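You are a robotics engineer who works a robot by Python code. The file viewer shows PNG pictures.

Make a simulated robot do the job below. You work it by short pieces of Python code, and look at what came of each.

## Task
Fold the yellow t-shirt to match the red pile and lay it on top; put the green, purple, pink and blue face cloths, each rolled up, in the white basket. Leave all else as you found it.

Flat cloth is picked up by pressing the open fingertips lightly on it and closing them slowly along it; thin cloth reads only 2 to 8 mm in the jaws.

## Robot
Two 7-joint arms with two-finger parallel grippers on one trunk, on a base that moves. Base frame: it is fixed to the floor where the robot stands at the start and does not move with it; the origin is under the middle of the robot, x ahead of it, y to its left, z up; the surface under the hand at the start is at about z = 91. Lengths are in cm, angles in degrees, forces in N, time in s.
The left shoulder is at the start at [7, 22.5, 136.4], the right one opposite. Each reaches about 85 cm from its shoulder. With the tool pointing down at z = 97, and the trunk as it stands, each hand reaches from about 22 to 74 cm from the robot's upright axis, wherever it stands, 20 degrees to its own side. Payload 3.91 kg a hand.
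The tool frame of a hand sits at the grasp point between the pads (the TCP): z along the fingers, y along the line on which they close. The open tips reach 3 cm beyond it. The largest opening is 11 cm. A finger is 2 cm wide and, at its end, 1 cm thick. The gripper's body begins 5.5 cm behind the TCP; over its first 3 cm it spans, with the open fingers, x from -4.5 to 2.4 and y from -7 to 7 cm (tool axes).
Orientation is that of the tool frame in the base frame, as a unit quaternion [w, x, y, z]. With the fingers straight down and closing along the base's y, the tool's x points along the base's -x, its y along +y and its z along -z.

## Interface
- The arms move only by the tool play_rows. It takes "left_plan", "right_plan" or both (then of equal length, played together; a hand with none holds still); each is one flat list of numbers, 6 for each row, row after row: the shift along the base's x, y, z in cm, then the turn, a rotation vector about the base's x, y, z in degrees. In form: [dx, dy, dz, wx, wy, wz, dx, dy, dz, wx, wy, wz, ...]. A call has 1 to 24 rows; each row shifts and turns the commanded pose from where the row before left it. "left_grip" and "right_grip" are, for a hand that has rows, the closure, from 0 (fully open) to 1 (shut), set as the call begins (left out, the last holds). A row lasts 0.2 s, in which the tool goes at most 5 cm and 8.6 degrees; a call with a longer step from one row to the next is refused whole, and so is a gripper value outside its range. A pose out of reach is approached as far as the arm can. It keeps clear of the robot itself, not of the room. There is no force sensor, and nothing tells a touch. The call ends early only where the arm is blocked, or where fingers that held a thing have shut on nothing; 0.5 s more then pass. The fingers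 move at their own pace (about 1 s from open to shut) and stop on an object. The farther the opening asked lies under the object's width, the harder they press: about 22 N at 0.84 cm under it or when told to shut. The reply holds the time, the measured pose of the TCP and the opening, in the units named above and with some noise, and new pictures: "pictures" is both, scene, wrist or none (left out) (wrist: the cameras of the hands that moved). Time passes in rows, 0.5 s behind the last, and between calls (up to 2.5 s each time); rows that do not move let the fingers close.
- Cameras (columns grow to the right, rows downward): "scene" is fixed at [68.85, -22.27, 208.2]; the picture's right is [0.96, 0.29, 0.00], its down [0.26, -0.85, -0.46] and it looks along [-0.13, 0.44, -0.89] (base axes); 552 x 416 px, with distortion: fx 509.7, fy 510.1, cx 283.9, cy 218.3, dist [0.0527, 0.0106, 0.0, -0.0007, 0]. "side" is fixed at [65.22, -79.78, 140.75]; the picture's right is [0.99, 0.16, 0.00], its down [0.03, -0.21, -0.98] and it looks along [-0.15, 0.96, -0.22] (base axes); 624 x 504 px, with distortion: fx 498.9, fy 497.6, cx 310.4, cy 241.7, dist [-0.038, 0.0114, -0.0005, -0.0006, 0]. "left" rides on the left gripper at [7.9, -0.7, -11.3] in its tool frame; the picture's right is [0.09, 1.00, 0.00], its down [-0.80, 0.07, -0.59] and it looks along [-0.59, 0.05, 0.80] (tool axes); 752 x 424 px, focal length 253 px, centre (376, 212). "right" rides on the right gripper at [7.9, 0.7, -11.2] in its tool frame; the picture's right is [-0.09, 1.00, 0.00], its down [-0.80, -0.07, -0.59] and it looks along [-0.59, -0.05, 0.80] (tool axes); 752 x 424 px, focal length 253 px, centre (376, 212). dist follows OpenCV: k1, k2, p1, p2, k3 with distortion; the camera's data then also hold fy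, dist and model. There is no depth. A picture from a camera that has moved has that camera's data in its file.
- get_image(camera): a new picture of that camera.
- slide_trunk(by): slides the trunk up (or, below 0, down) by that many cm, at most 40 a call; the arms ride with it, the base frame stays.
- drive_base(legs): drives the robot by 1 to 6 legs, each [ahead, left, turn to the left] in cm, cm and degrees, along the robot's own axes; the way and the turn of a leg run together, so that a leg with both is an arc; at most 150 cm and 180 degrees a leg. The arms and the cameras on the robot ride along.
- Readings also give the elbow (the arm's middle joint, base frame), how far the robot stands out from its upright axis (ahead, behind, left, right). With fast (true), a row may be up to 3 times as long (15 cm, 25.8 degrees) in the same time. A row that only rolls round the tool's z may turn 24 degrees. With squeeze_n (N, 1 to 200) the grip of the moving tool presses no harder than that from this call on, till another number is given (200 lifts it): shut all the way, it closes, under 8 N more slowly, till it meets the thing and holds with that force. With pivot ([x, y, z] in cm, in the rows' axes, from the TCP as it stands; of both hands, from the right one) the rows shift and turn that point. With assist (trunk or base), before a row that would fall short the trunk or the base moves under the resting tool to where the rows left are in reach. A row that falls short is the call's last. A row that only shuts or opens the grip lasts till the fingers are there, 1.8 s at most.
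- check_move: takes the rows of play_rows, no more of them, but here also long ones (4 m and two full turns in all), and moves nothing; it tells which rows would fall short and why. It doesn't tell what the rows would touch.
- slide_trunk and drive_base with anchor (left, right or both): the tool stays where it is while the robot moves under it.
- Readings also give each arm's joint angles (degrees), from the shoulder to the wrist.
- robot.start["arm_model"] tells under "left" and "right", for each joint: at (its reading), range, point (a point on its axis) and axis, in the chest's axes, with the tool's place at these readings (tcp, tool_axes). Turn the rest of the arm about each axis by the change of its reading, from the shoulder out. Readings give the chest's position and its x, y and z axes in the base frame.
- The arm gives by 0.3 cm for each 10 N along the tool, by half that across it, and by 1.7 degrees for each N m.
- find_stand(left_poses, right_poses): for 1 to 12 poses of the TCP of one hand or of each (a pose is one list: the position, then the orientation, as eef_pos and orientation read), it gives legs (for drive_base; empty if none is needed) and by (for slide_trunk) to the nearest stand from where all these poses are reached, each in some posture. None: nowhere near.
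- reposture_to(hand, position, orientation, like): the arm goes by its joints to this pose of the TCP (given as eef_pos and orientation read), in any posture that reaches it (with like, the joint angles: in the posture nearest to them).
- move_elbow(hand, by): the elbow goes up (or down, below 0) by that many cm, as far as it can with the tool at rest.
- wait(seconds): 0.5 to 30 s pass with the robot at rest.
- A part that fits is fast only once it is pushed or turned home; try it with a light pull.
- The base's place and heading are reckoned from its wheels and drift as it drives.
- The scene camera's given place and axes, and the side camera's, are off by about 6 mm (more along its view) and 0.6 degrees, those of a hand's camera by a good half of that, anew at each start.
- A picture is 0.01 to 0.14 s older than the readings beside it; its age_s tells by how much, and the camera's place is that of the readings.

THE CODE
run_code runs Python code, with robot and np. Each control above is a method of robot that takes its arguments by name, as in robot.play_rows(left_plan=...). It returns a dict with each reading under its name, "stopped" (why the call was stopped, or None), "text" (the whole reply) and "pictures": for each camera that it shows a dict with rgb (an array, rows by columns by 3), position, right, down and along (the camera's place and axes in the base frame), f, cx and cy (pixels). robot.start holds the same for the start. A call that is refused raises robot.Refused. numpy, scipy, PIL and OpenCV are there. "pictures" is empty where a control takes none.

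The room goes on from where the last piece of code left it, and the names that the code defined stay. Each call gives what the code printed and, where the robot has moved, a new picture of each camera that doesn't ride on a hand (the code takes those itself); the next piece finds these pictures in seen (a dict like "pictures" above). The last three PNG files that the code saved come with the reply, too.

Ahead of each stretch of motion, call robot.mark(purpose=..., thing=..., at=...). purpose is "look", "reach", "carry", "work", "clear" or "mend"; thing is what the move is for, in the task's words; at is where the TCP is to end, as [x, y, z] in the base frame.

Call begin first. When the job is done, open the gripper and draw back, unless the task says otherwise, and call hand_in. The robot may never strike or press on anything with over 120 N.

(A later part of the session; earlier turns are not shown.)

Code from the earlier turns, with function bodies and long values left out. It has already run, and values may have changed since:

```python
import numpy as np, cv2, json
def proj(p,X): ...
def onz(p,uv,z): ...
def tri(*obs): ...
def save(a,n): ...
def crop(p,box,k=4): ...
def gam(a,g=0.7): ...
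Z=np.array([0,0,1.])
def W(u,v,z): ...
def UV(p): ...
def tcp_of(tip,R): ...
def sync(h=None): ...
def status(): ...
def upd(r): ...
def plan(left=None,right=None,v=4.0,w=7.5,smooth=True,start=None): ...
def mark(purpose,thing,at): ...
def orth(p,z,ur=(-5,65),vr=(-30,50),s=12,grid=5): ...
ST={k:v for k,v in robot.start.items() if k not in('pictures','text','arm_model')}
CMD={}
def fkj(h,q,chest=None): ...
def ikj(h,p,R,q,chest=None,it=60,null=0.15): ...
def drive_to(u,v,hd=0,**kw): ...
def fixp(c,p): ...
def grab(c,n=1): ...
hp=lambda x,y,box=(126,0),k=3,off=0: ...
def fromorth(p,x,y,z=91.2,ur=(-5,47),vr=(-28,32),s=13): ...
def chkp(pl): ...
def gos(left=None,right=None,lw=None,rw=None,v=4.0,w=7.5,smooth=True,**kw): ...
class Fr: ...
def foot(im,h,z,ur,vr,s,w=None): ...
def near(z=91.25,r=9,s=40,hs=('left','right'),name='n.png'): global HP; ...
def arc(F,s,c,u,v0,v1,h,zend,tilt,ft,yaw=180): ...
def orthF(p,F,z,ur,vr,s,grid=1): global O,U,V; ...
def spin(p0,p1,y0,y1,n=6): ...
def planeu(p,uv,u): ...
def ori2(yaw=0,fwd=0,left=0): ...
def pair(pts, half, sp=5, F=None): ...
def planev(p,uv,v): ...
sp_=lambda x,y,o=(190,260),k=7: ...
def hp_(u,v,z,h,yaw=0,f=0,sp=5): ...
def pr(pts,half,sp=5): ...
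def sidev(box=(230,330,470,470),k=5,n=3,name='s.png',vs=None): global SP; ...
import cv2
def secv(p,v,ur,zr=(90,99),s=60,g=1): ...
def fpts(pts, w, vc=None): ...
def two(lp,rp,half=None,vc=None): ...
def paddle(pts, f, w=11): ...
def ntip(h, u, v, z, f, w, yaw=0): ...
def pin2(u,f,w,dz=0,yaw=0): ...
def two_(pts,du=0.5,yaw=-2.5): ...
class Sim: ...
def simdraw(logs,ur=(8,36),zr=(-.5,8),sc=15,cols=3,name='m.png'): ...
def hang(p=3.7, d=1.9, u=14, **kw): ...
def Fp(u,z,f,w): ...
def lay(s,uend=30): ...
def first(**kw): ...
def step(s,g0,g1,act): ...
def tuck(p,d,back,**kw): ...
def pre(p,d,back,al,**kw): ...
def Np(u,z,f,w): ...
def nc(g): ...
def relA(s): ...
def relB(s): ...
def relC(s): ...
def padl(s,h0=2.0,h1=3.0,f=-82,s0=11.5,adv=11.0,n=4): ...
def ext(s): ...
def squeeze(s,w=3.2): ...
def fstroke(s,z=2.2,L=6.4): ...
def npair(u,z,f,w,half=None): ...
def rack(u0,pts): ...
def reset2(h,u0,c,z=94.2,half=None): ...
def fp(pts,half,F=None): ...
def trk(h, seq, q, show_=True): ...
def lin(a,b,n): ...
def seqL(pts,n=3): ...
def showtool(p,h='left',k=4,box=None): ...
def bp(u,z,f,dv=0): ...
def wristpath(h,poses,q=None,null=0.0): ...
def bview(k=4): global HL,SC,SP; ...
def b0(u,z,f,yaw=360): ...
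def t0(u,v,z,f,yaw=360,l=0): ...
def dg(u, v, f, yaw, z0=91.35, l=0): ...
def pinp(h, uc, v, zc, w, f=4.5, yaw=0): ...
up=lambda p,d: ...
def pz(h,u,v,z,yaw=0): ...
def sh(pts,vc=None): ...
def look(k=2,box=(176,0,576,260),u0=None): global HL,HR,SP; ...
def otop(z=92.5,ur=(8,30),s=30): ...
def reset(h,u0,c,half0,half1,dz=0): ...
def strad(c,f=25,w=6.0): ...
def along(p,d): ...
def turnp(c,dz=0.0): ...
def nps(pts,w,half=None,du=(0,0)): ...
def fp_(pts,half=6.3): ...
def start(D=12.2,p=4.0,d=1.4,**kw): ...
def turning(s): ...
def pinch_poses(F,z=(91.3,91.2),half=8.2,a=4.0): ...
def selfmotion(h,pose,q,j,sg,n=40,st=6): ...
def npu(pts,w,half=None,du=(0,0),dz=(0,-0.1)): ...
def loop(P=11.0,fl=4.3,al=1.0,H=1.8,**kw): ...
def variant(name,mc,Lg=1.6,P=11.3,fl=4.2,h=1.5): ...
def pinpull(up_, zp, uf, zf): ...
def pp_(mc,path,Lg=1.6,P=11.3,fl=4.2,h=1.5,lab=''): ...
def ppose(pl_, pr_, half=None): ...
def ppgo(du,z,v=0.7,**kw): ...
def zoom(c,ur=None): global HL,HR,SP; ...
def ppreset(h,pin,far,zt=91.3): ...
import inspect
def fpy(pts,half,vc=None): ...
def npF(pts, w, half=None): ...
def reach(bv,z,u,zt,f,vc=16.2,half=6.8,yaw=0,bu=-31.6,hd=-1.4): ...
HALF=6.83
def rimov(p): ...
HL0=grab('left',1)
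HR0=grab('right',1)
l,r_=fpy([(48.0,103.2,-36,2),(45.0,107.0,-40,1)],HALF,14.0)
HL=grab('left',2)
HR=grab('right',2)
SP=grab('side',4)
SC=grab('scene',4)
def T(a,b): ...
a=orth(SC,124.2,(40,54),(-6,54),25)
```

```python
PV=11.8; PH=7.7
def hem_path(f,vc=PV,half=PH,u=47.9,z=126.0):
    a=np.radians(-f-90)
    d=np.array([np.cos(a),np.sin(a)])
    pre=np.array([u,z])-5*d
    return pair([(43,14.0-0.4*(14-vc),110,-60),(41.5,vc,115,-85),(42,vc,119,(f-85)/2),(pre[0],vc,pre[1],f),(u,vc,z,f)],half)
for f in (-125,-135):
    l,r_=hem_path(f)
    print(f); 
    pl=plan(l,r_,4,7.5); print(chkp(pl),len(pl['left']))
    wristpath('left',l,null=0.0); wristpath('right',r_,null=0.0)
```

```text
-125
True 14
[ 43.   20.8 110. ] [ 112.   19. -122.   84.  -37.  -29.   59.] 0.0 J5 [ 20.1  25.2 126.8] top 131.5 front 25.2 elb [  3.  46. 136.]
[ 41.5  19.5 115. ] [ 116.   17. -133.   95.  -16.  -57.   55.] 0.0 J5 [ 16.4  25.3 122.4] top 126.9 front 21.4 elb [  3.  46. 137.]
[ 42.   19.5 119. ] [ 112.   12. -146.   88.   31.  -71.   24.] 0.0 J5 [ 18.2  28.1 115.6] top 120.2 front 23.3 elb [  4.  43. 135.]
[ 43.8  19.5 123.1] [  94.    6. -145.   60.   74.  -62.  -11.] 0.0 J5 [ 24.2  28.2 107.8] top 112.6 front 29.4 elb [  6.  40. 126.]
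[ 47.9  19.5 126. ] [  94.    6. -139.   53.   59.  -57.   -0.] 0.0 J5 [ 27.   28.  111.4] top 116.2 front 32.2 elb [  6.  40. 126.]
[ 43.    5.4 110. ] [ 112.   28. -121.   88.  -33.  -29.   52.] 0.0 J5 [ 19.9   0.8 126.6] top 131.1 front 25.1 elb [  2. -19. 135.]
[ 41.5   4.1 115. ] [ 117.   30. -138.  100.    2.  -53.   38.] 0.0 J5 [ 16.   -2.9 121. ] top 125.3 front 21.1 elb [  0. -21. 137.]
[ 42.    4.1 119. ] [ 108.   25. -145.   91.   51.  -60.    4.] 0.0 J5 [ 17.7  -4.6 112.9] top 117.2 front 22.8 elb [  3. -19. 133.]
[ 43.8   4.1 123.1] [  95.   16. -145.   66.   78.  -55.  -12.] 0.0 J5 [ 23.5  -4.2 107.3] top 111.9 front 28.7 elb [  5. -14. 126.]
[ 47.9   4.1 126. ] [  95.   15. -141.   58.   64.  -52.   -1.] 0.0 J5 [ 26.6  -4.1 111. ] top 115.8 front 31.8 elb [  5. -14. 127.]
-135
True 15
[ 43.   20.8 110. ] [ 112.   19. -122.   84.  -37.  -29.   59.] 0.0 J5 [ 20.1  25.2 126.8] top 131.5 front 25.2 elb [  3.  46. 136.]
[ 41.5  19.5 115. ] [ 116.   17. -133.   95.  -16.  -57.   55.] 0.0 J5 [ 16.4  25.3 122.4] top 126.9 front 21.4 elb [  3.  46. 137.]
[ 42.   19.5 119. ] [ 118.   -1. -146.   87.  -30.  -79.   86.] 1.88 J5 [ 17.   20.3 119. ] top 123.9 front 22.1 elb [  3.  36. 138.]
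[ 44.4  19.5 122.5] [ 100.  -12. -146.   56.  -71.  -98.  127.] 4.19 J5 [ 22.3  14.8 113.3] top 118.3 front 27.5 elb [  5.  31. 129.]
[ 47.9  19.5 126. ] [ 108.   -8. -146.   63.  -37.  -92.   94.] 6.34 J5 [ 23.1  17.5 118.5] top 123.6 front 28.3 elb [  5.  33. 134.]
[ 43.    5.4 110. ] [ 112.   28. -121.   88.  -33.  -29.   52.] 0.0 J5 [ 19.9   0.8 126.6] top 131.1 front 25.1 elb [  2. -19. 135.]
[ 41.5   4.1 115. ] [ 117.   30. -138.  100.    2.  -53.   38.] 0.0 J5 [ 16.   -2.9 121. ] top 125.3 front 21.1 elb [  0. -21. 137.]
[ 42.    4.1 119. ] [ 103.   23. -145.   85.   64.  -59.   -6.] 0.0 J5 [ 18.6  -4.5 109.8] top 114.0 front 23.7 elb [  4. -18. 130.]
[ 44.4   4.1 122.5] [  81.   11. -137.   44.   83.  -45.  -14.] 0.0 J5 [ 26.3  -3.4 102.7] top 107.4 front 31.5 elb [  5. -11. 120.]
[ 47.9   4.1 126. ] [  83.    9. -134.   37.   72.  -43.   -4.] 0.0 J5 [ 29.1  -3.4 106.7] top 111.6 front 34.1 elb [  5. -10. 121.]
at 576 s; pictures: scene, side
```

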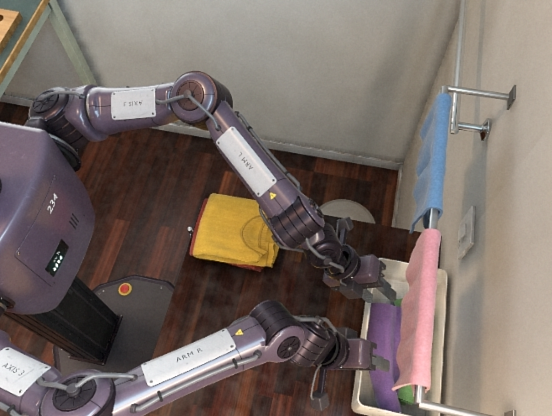

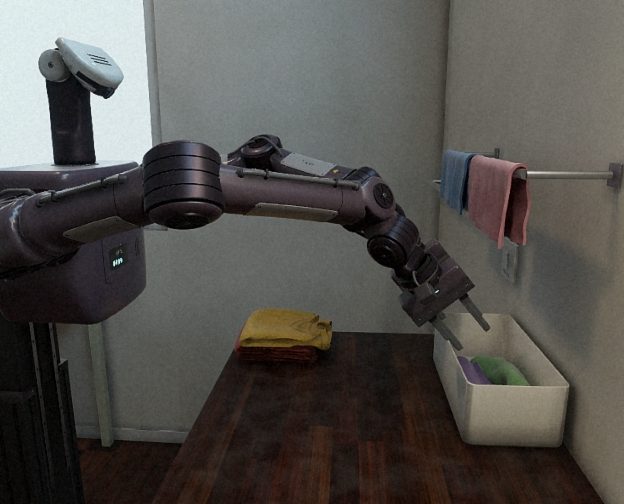

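```python
FH=-125; al=np.radians(35); dH=np.array([np.cos(al),np.sin(al)]); nH=np.array([-np.sin(al),np.cos(al)])
Hm=np.array([46.3,124.1]); wH=4.8
cen=Hm+2.3*dH+(wH/2-0.8)*nH; pre=cen-4.5*dH
print(cen,pre)
l,r_=pair([(43,13.2,110.5,-60),(41.8,12.2,115.5,-85),(42.2,PV,120,-106),(pre[0],PV,pre[1],FH)],PH)
mark('reach','pink face cloth',W(cen[0],PV+PH,cen[1]))
gos(l,r_,lw=wH,rw=wH,v=4,w=7.5)
status()
HL=grab('left',2); HR=grab('right',2); SP=grab('side',3); SC=grab('scene',2)
save(np.hstack([gam(crop(HL,(126,0,626,300),2),.8),gam(crop(HR,(126,0,626,300),2),.8)]),'h.png')
save(secv(SP,PV-PH,(36,54),(116,138),35),'b.png')
```

```text
[ 47.2663274  126.72986907] [ 43.5801432  124.14877511]
left tip uvz [ 43.67  19.51 124.06] w 4.84 err [ 0.09  0.01 -0.08] 0.2 q [96.8, 5.7, -147.3, 62.8, 73.5, -65.5, -10.4] elb [37.4, 31.1, 127.9]
right tip uvz [ 43.63   4.13 124.1 ] w 4.79 err [ 0.05  0.04 -0.04] 0.3 q [96.4, 17.3, -144.5, 68.4, 78.0, -55.1, -13.4] elb [40.5, -23.5, 127.6]
t 579.3 chest [3.06, 3.97, 126.01] base [1.92, 4.18, 4.3]
at 579 s; pictures: scene, side, h.png, b.png
```

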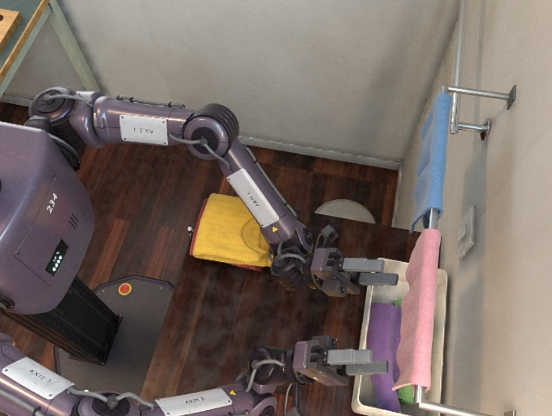

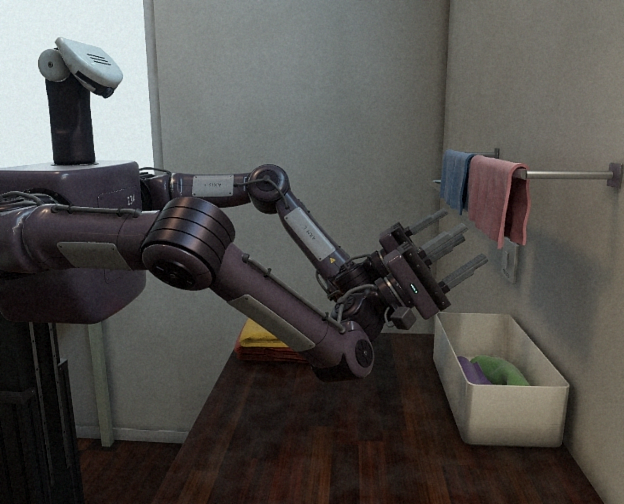

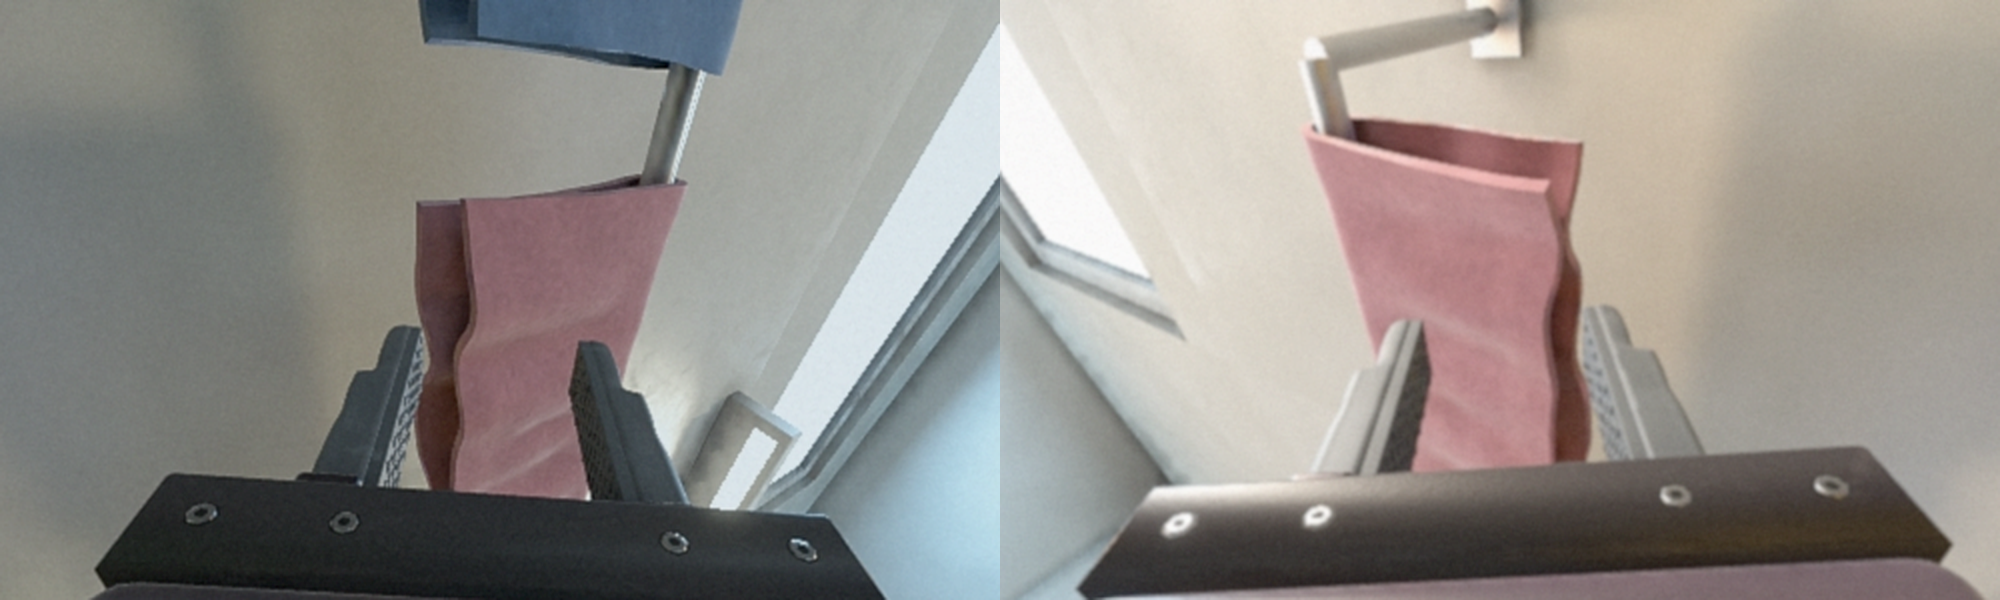

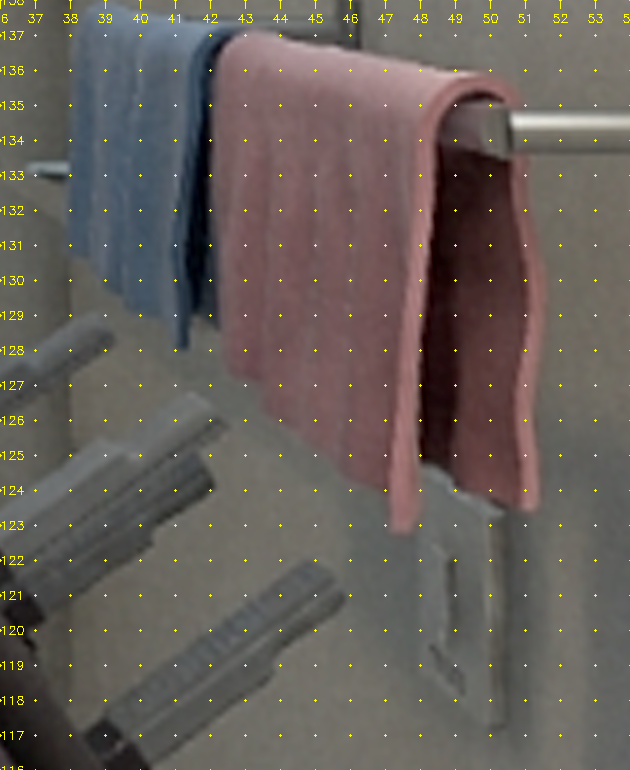

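```python
def ov(p,sets,box,k=3):
    im=gam(crop(p,box,k),.8).copy()
    for pts,col in sets:
        for x,y in np.asarray(proj(p,np.array(pts))):
            cv2.circle(im,(int((x+.5-box[0])*k),int((y+.5-box[1])*k)),2,col,-1)
    return im
sets=[([W(46.3,v,124.1) for v in np.arange(-1,24,1)],(255,255,0)),([W(49.2,v,124.7) for v in np.arange(-1,24,1)],(0,255,0))]
save(np.hstack([ov(HL,sets,(276,60,506,260),4),ov(HR,sets,(246,30,476,230),4)]),'h.png')
def T2(*o):
    r=tri(*o); p=r[0] if isinstance(r,tuple) else r
    return UV(np.asarray(p)).round(2), (r[1] if isinstance(r,tuple) else None)
print('near R',T2((SP,(499.6,248.4)),(HR,(126+(1547-1000)/2,186/2))), T2((SC,(392.4,390.4)),(HR,(126+(1547-1000)/2,186/2))))
print('far R',T2((SP,(524,245)),(HR,(126+(1582-1000)/2,145/2))))
print('near L',T2((SP,(468.9,220)),(HL,(126+464/2,200/2))))
```

```text
near R (array([ 46.23,   0.26, 123.85]), [0.17, 0.17]) (array([4.613e+01, 1.100e-01, 1.239e+02]), [0.19, 0.19])
far R (array([4.9630e+01, 5.0000e-02, 1.2448e+02]), [0.19, 0.19])
near L (array([ 47.08,  23.26, 124.14]), [0.39, 0.39])
at 579 s; pictures: h.png
```

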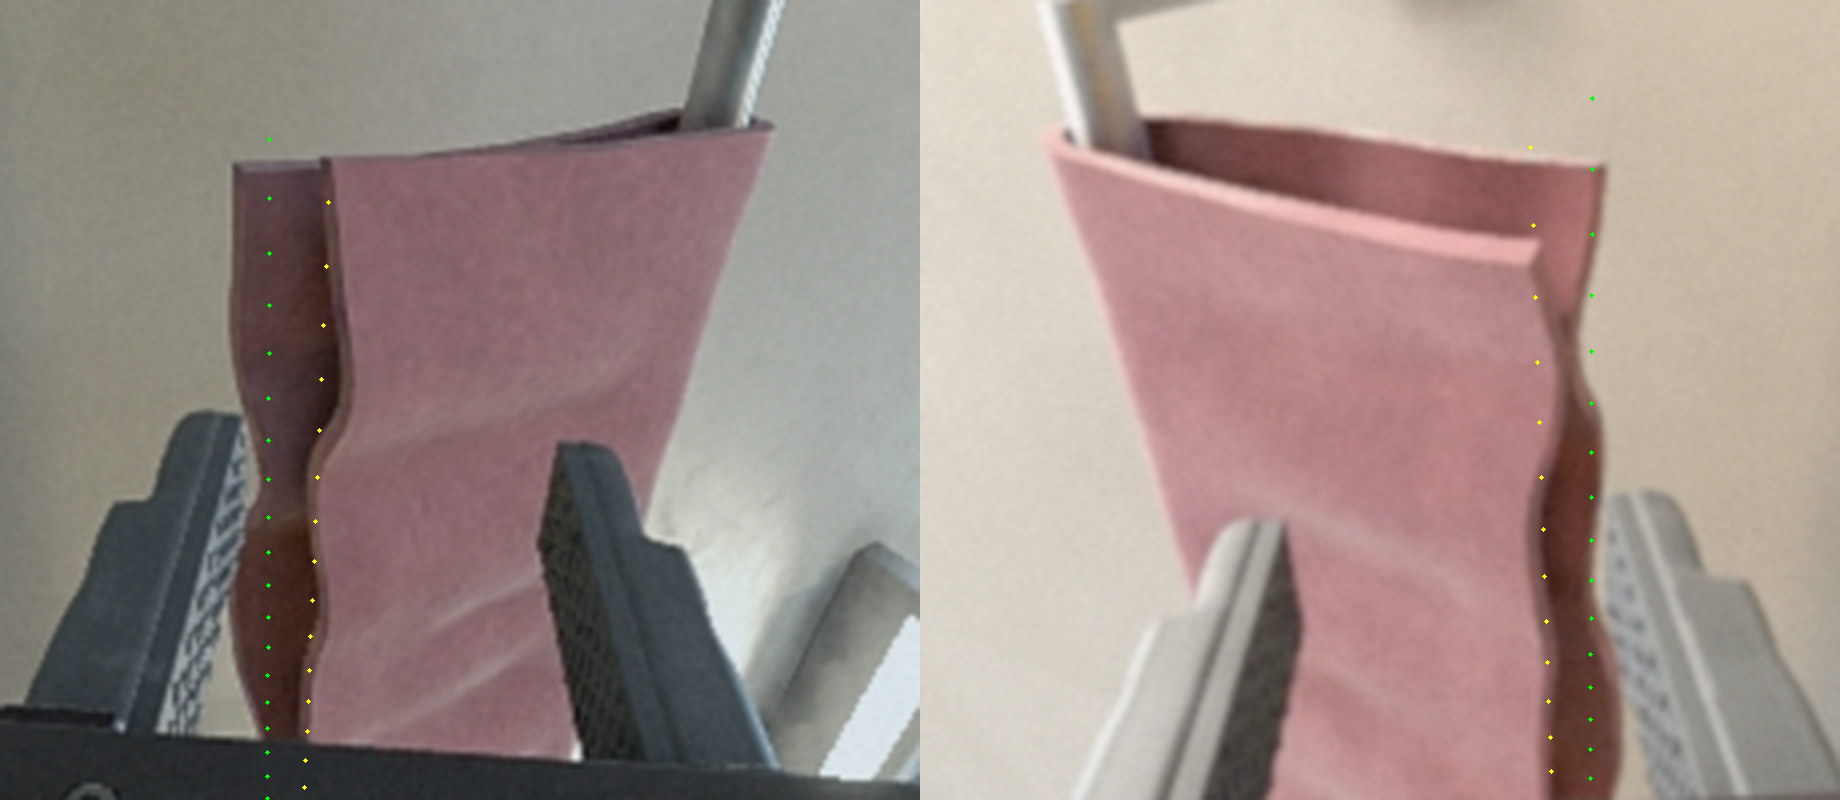

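```python
c1=cen+0.2*dH; c2=c1+0.35*nH
l,r_=pair([(c1[0]-1.0*dH[0],PV,c1[1]-1.0*dH[1],FH),(c2[0],PV,c2[1],FH)],PH)
r_=[(p-Z*0.2,R) for p,R in r_]
gos(l,r_,v=1.3,w=5)
status()
HL=grab('left',2); HR=grab('right',2); SP=grab('side',3)
save(np.hstack([gam(crop(HL,(256,40,526,260),3),.8),gam(crop(HR,(226,20,496,240),3),.8)]),'h.png')
save(secv(SP,PV-PH,(40,54),(118,138),35),'b.png')
```

```text
left tip uvz [ 47.34  19.54 127.07] w 4.84 err [ 0.11  0.04 -0.06] 0.2 q [93.1, 8.9, -133.1, 56.2, 62.2, -53.0, -8.3] elb [37.2, 32.4, 126.2]
right tip uvz [ 47.34   4.06 126.85] w 4.79 err [ 0.11 -0.03 -0.08] 0.3 q [93.2, 19.6, -131.7, 62.1, 65.6, -45.5, -9.2] elb [40.4, -24.4, 126.2]
t 580.9 chest [3.08, 3.98, 125.93] base [1.92, 4.18, 4.3]
at 581 s; pictures: scene, side, h.png, b.png
```

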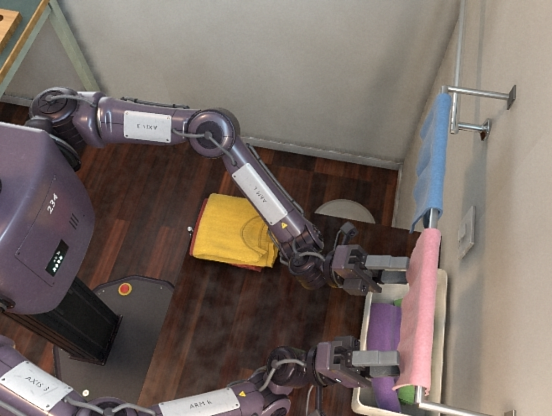

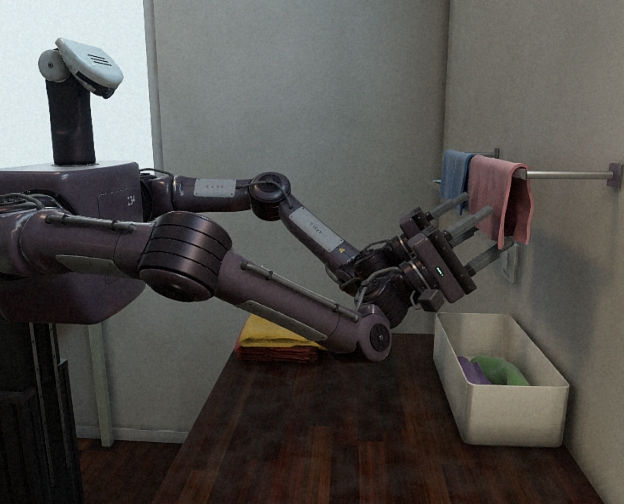

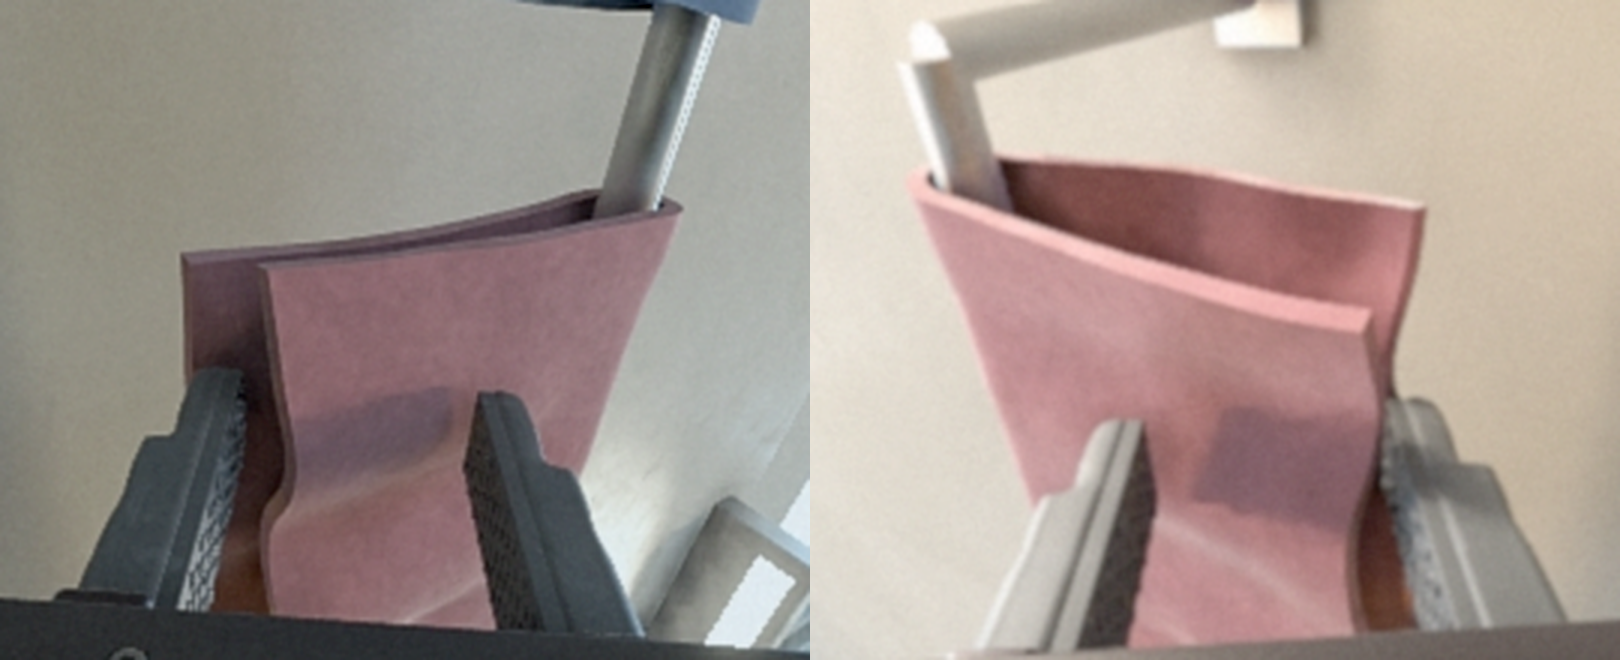

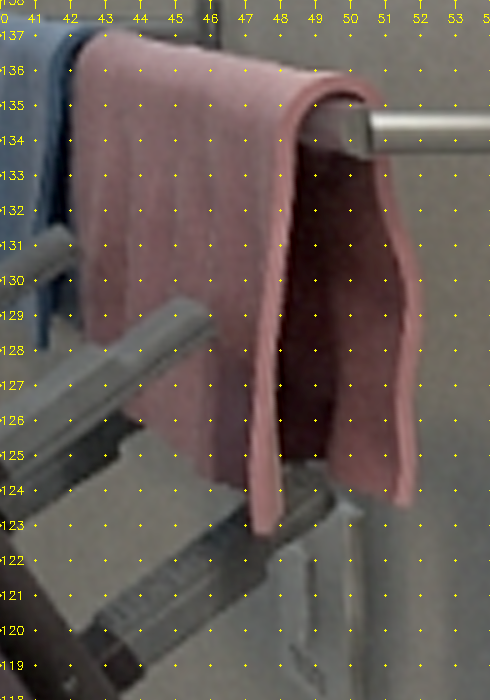

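```python
c3=c2-0.7*nH
l,r_=pair([(c3[0],PV,c3[1],FH)],PH); r_=[(p-Z*0.2,R) for p,R in r_]
gos(l,r_,lw=0,rw=0,v=0.14,w=5,squeeze_n=7)
status()
HL=grab('left',2); HR=grab('right',2); SP=grab('side',3)
save(np.hstack([gam(crop(HL,(256,40,526,260),3),.8),gam(crop(HR,(226,20,496,240),3),.8)]),'h.png')
save(secv(SP,PV-PH,(40,54),(118,138),35),'b.png')
```

```text
left tip uvz [ 47.77  19.54 126.45] w 0.34 err [ 0.13  0.05 -0.1 ] 0.3 q [87.7, 9.9, -125.0, 53.8, 62.9, -45.6, -13.7] elb [37.1, 32.7, 123.9]
right tip uvz [ 47.73   4.18 126.27] w 1.04 err [ 0.1   0.09 -0.09] 0.1 q [87.8, 20.1, -123.9, 59.6, 65.4, -39.4, -13.6] elb [40.3, -24.5, 124.0]
t 586.5 chest [3.09, 3.98, 126.21] base [1.92, 4.18, 4.3]
at 587 s; pictures: scene, side, h.png, b.png
```

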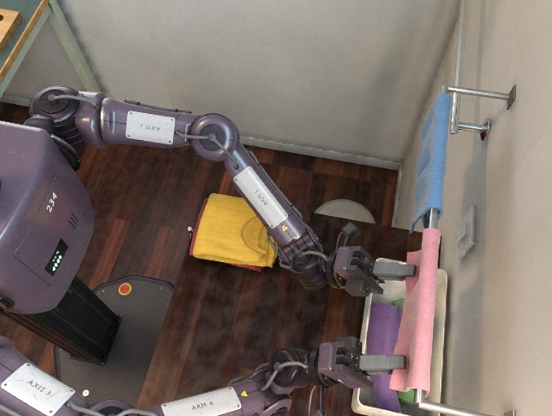

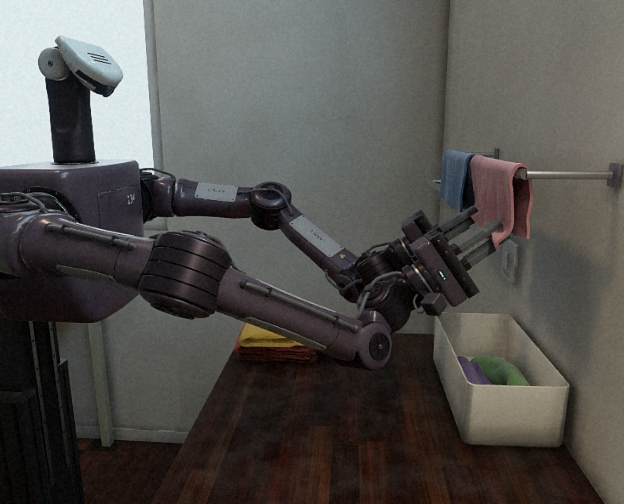

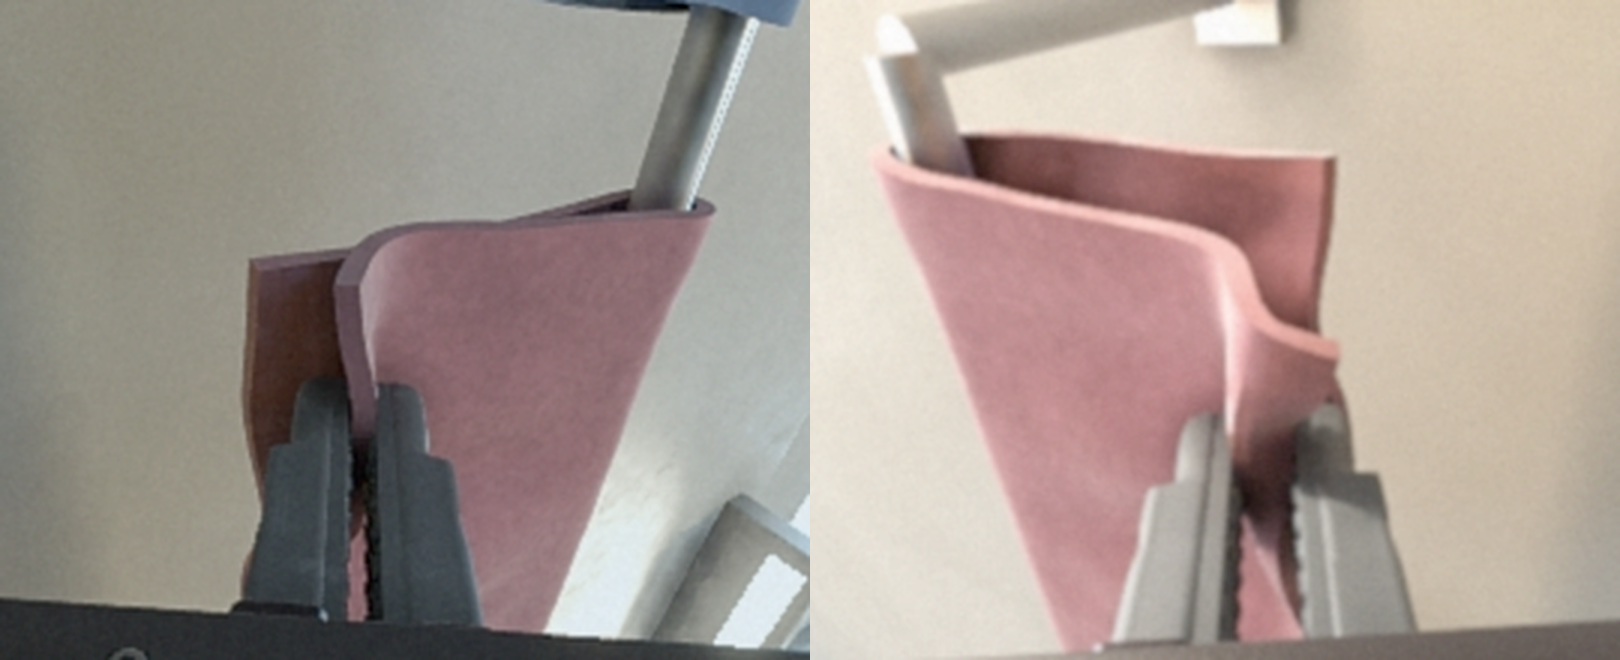

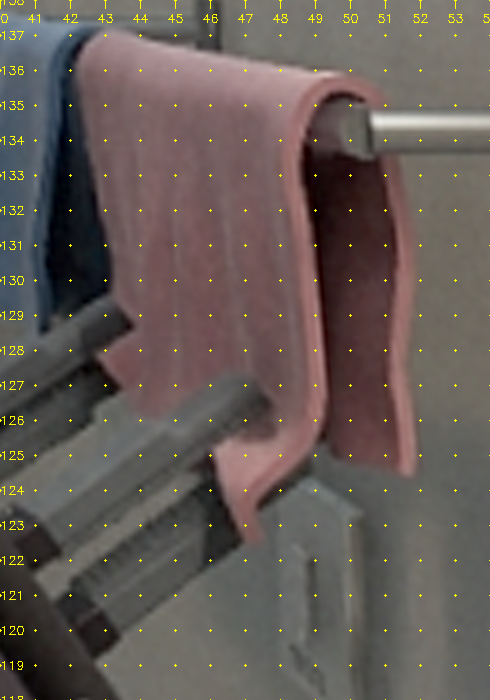

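```python
mark('carry','pink face cloth',W(27,PV+PH,128))
l,r_=pair([(44,PV,127.3,-118),(38,PV,129.8,-103)],PH)
gos(l,r_,lw=0,rw=0,v=1.8,w=5,squeeze_n=14)
status()
HL=grab('left',2); HR=grab('right',2); SP=grab('side',3)
save(np.hstack([gam(crop(HL,(226,0,556,260),3),.8),gam(crop(HR,(196,0,526,260),3),.8)]),'h.png')
```

```text
left tip uvz [ 38.14  19.55 129.73] w 0.32 err [ 0.13  0.06 -0.07] 0.3 q [97.0, 33.2, -106.2, 102.3, 36.0, -62.1, -20.3] elb [32.5, 43.7, 128.6]
right tip uvz [ 38.11   4.18 129.68] w 0.97 err [ 0.1   0.08 -0.12] 0.2 q [102.5, 45.6, -112.1, 107.9, 32.2, -55.1, -12.8] elb [34.5, -36.4, 130.1]
t 588.9 chest [3.01, 3.98, 126.0] base [1.92, 4.18, 4.3]
at 590 s; pictures: scene, side, h.png
```

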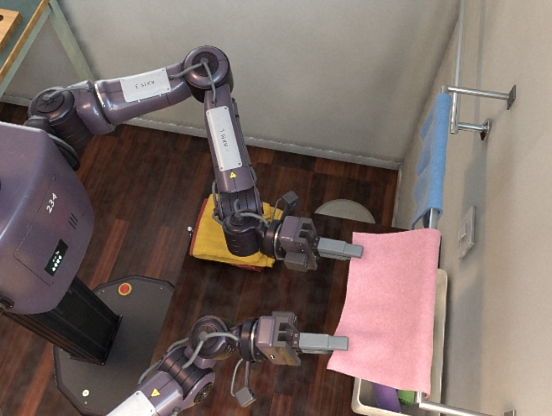

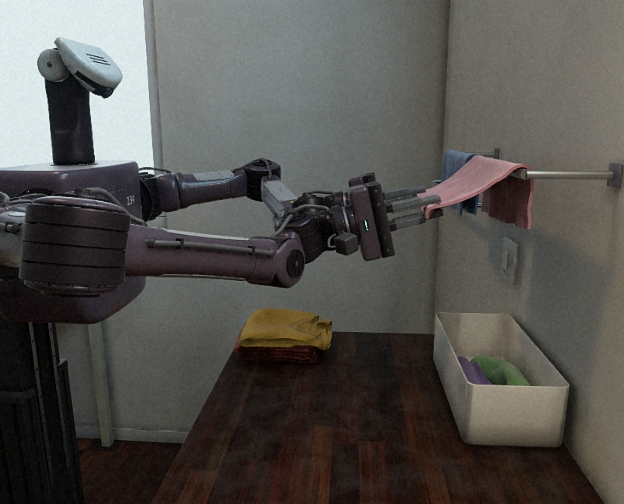

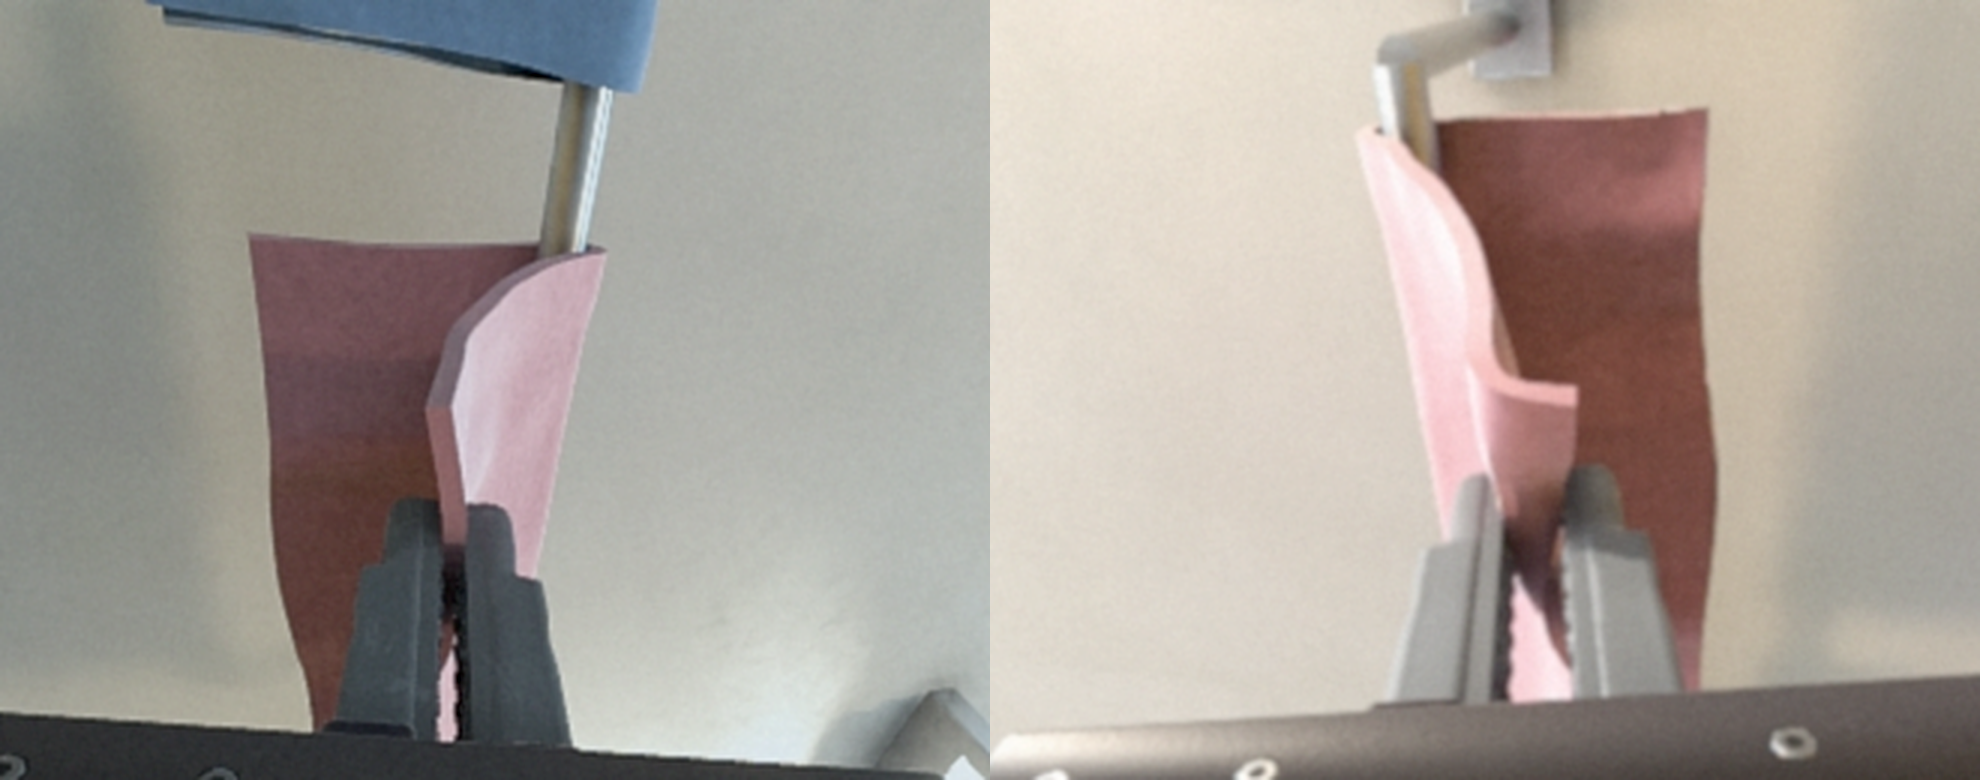

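```python
l,r_=pair([(32,PV,130.3,-86),(28,PV,128,-68),(28.5,PV,122,-52)],PH)
pl=plan(l,r_,1.8,5); print(chkp(pl))
gos(l,r_,v=1.8,w=5)
status()
SP=grab('side',3); SC=grab('scene',3)
save(np.hstack([gam(crop(SC,(330,230,470,416),5),.85),gam(crop(SP,(300,200,500,386),5),.85)]),'a.png')
```

```text
True
left tip uvz [ 28.66  19.53 121.95] w 0.32 err [ 0.16  0.05 -0.05] 0.3 q [41.6, -10.8, -15.2, 111.4, -33.7, -104.8, -44.1] elb [29.0, 22.4, 105.4]
right tip uvz [ 28.51   4.11 121.91] w 0.97 err [ 0.01  0.01 -0.09] 0.3 q [109.1, 42.0, -81.1, 111.5, -80.5, -25.5, 64.3] elb [34.6, -34.8, 134.1]
t 593.0 chest [2.91, 3.9, 126.08] base [1.92, 4.18, 4.3]
at 595 s; pictures: scene, side, a.png
```

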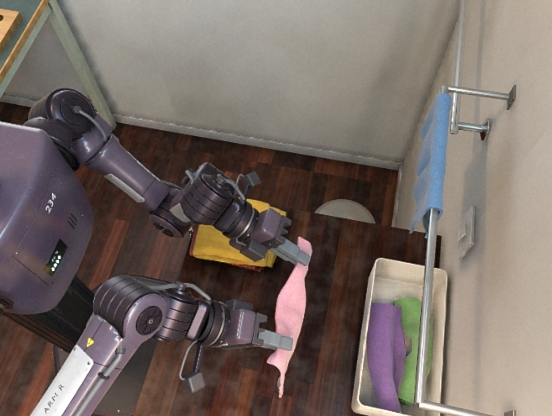

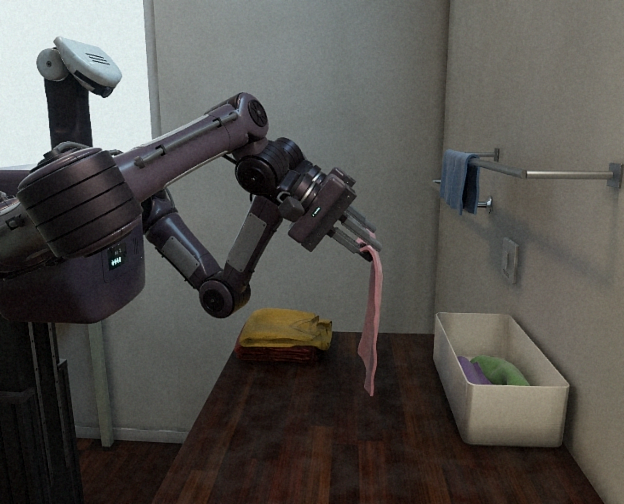

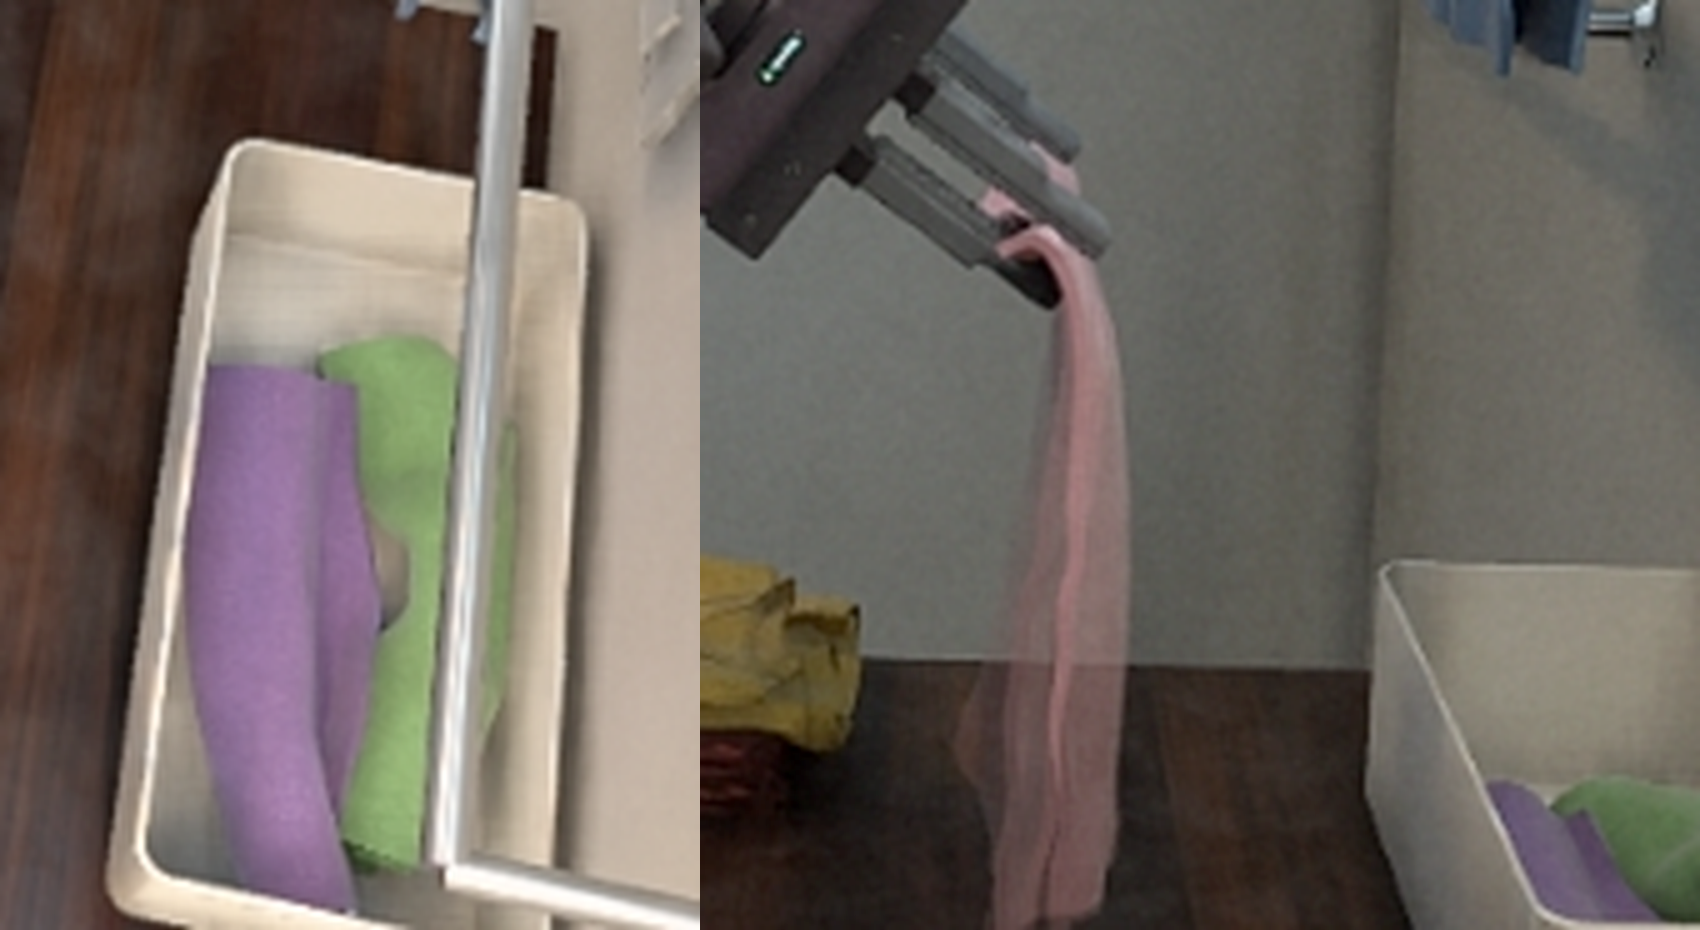

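```python
SC=grab('scene',4)
save(np.hstack([orth(SC,94,(41,61),(-2,34),30),orth(SC,98,(-5,25),(22,48),20)]),'a.png')
print(UV(np.array(ST['left_elbow'])))
```

```text
[ -3.59  32.08 105.4 ]
at 599 s; pictures: a.png
```

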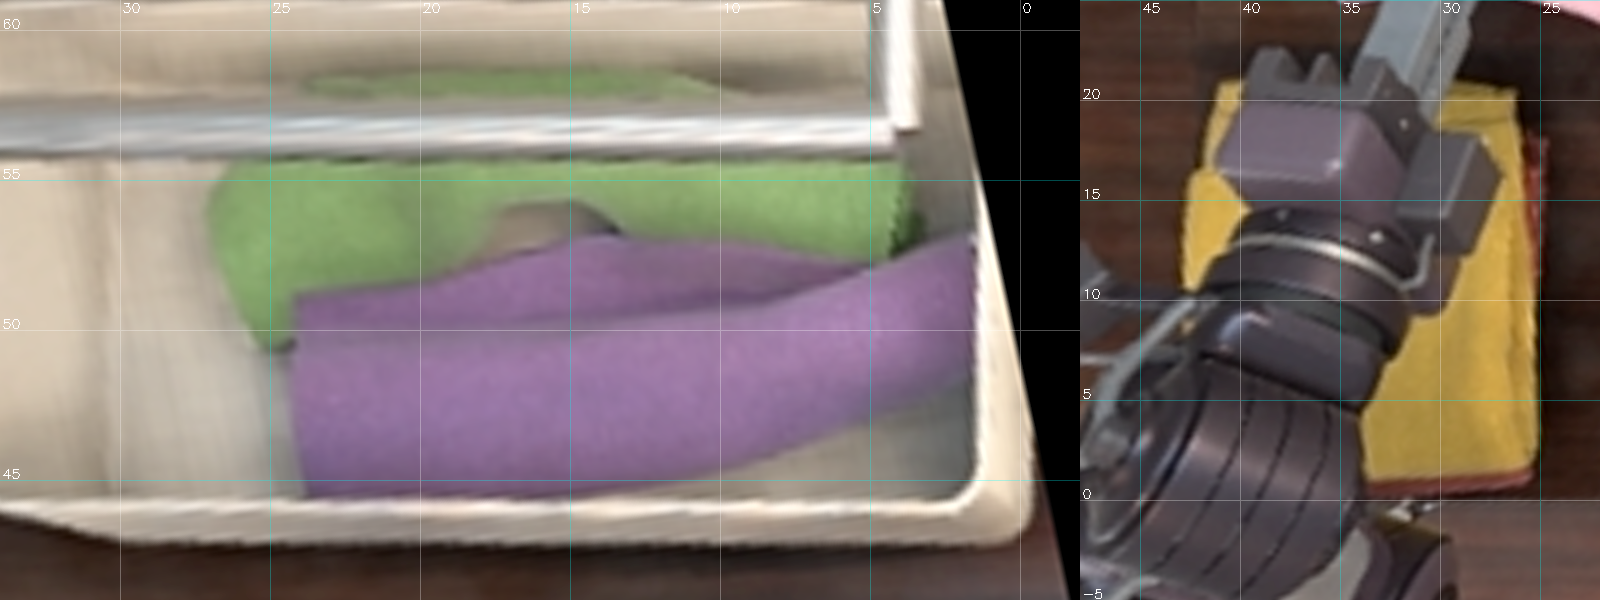

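```python
pose=(CMD['left'][0]+3*CMD['left'][1][:,2],CMD['left'][1])
for sg in (-1,):
    for q,e in selfmotion('left',pose,ST['left_joint angles'],2,sg,n=36,st=7)[::2]:
        print(q.round(0),e.round(0))
```

```text
[  42.   -9.  -17.  111.  -28. -104.  -47.] [ -3.  33. 105.]
[  42.   -5.  -21.  112.  -17. -104.  -54.] [ -3.  34. 105.]
[  43.   -2.  -25.  112.   -6. -103.  -60.] [ -2.  36. 106.]
[  45.    1.  -29.  112.    6. -103.  -67.] [ -2.  37. 106.]
[  47.    3.  -33.  112.   17. -104.  -73.] [ -1.  39. 107.]
[  49.    6.  -37.  111.   28. -104.  -80.] [ -1.  40. 108.]
[  52.    8.  -41.  111.   39. -105.  -86.] [  0.  41. 109.]
[  56.   10.  -46.  109.   50. -107.  -92.] [  1.  42. 110.]
[  60.   12.  -51.  108.   61. -109.  -98.] [  2.  43. 112.]
[  64.   14.  -56.  106.   71. -112. -103.] [  3.  44. 114.]
[  70.   16.  -62.  105.   81. -116. -107.] [  4.  44. 117.]
[  76.   18.  -69.  103.   90. -120. -110.] [  4.  45. 120.]
[  82.   19.  -76.  101.   98. -125. -112.] [  4.  46. 123.]
[  89.   20.  -84.  100.  105. -131. -112.] [  5.  46. 126.]
[  96.   20.  -92.   98.  111. -136. -112.] [  4.  46. 129.]
[ 103.   20. -101.   97.  117. -142. -111.] [  4.  46. 132.]
[ 109.   18. -109.   95.  123. -148. -109.] [  3.  45. 135.]
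[ 116.   15. -118.   94.  129. -154. -106.] [  3.  44. 138.]
at 599 s; pictures: none, as the robot has not moved
```

```python
mark('carry','pink face cloth',W(13,13,93))
r=upd(robot.slide_trunk(by=10.4)); sync()
drive_to(-31.6,7.1,0)
status()
q=np.array(ST['left_joint angles'],float)
path=[(31,125,-60),(33.5,118,-68),(34,113,-70),(30,108,-68),(22,100,-62),(14,94,-55)]
for u,z,f in path:
    l,r_=pair([(u,5.3,z,f)],PH)
    q,e=ikj('left',tcp_of(*l[0]),l[0][1],q,it=40,null=0.0)
    p,Rr,pts,ax=fkj('left',q)
    sm=selfmotion('left',l[0],q,2,-1,n=34,st=7)
    print((u,z,f),q.round(0),round(e,2),'elb',UV(pts[3]).round(0))
    print('   ',[(int(a[4]),int(a[5]),int(b[2])) for a,b in sm[::3]])
```

```text
leg [0.44, -8.94, 0.2]
left tip uvz [ 29.14  10.64 132.35] w 0.32 err [0. 0. 0.] 0.0 q [41.6, -10.7, -15.3, 111.5, -33.1, -105.0, -44.6] elb [30.2, 13.8, 115.8]
right tip uvz [ 29.01  -4.84 132.25] w 0.97 err [0. 0. 0.] 0.0 q [109.3, 42.0, -81.3, 111.5, -80.4, -25.3, 64.1] elb [35.7, -43.5, 144.6]
t 603.4 chest [4.13, -4.97, 136.45] base [3.52, -5.11, 4.2]
(31, 125, -60) [ 34.  12. -25. 115. -33. -83. -29.] 0.0 elb [ -6.  35. 113.]
    [(-27, -83, 112), (-12, -83, 112), (4, -83, 112), (20, -83, 112), (35, -83, 112), (51, -82, 113), (65, -82, 113), (78, -80, 113), (85, -74, 113), (83, -66, 113), (77, -57, 114), (70, -49, 118)]
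(33.5, 118, -68) [ 50.  38. -64. 111.  -2. -65. -18.] 0.0 elb [ -4.  46. 121.]
    [(-4, -65, 122), (-13, -64, 126), (-20, -63, 129), (-26, -61, 133), (-30, -59, 137), (-33, -56, 142), (-34, -52, 146), (-34, -48, 151), (-31, -44, 154), (-27, -40, 156), (-22, -37, 156), (-16, -34, 155)]
(34, 113, -70) [ 56.  39. -81. 106.  16. -60. -21.] 0.0 elb [ -3.  47. 123.]
    [(13, -60, 124), (7, -61, 128), (0, -61, 131), (-6, -61, 135), (-13, -60, 139), (-19, -58, 143), (-24, -56, 146), (-27, -53, 149), (-28, -49, 151), (-28, -45, 152), (-26, -42, 152), (-22, -38, 149)]
(30, 108, -68) [ 56.  40. -93. 108.  29. -61. -25.] 0.0 elb [ -4.  47. 123.]
    [(27, -61, 124), (21, -63, 127), (13, -64, 131), (4, -65, 134), (-4, -65, 138), (-13, -64, 141), (-22, -63, 143), (-29, -60, 146), (-34, -57, 148), (-35, -52, 149), (-35, -48, 149), (-32, -43, 148)]
(22, 100, -62) [  55.   38. -109.  111.   49.  -62.  -31.] 0.0 elb [ -4.  46. 122.]
    [(47, -63, 122), (42, -67, 126), (33, -69, 129), (22, -71, 132), (10, -72, 134), (-2, -72, 136), (-15, -71, 138), (-27, -70, 139), (-38, -68, 140), (-46, -64, 142), (-50, -59, 143), (-50, -54, 144)]
(14, 94, -55) [  51.   35. -121.  112.   64.  -64.  -36.] 0.0 elb [ -4.  45. 120.]
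    [(63, -66, 120), (58, -70, 123), (49, -73, 126), (36, -75, 129), (23, -76, 130), (8, -77, 132), (-6, -77, 133), (-20, -76, 133), (-34, -75, 134), (-47, -74, 134), (-57, -70, 135), (-63, -65, 136)]
at 604 s; pictures: scene, side
```

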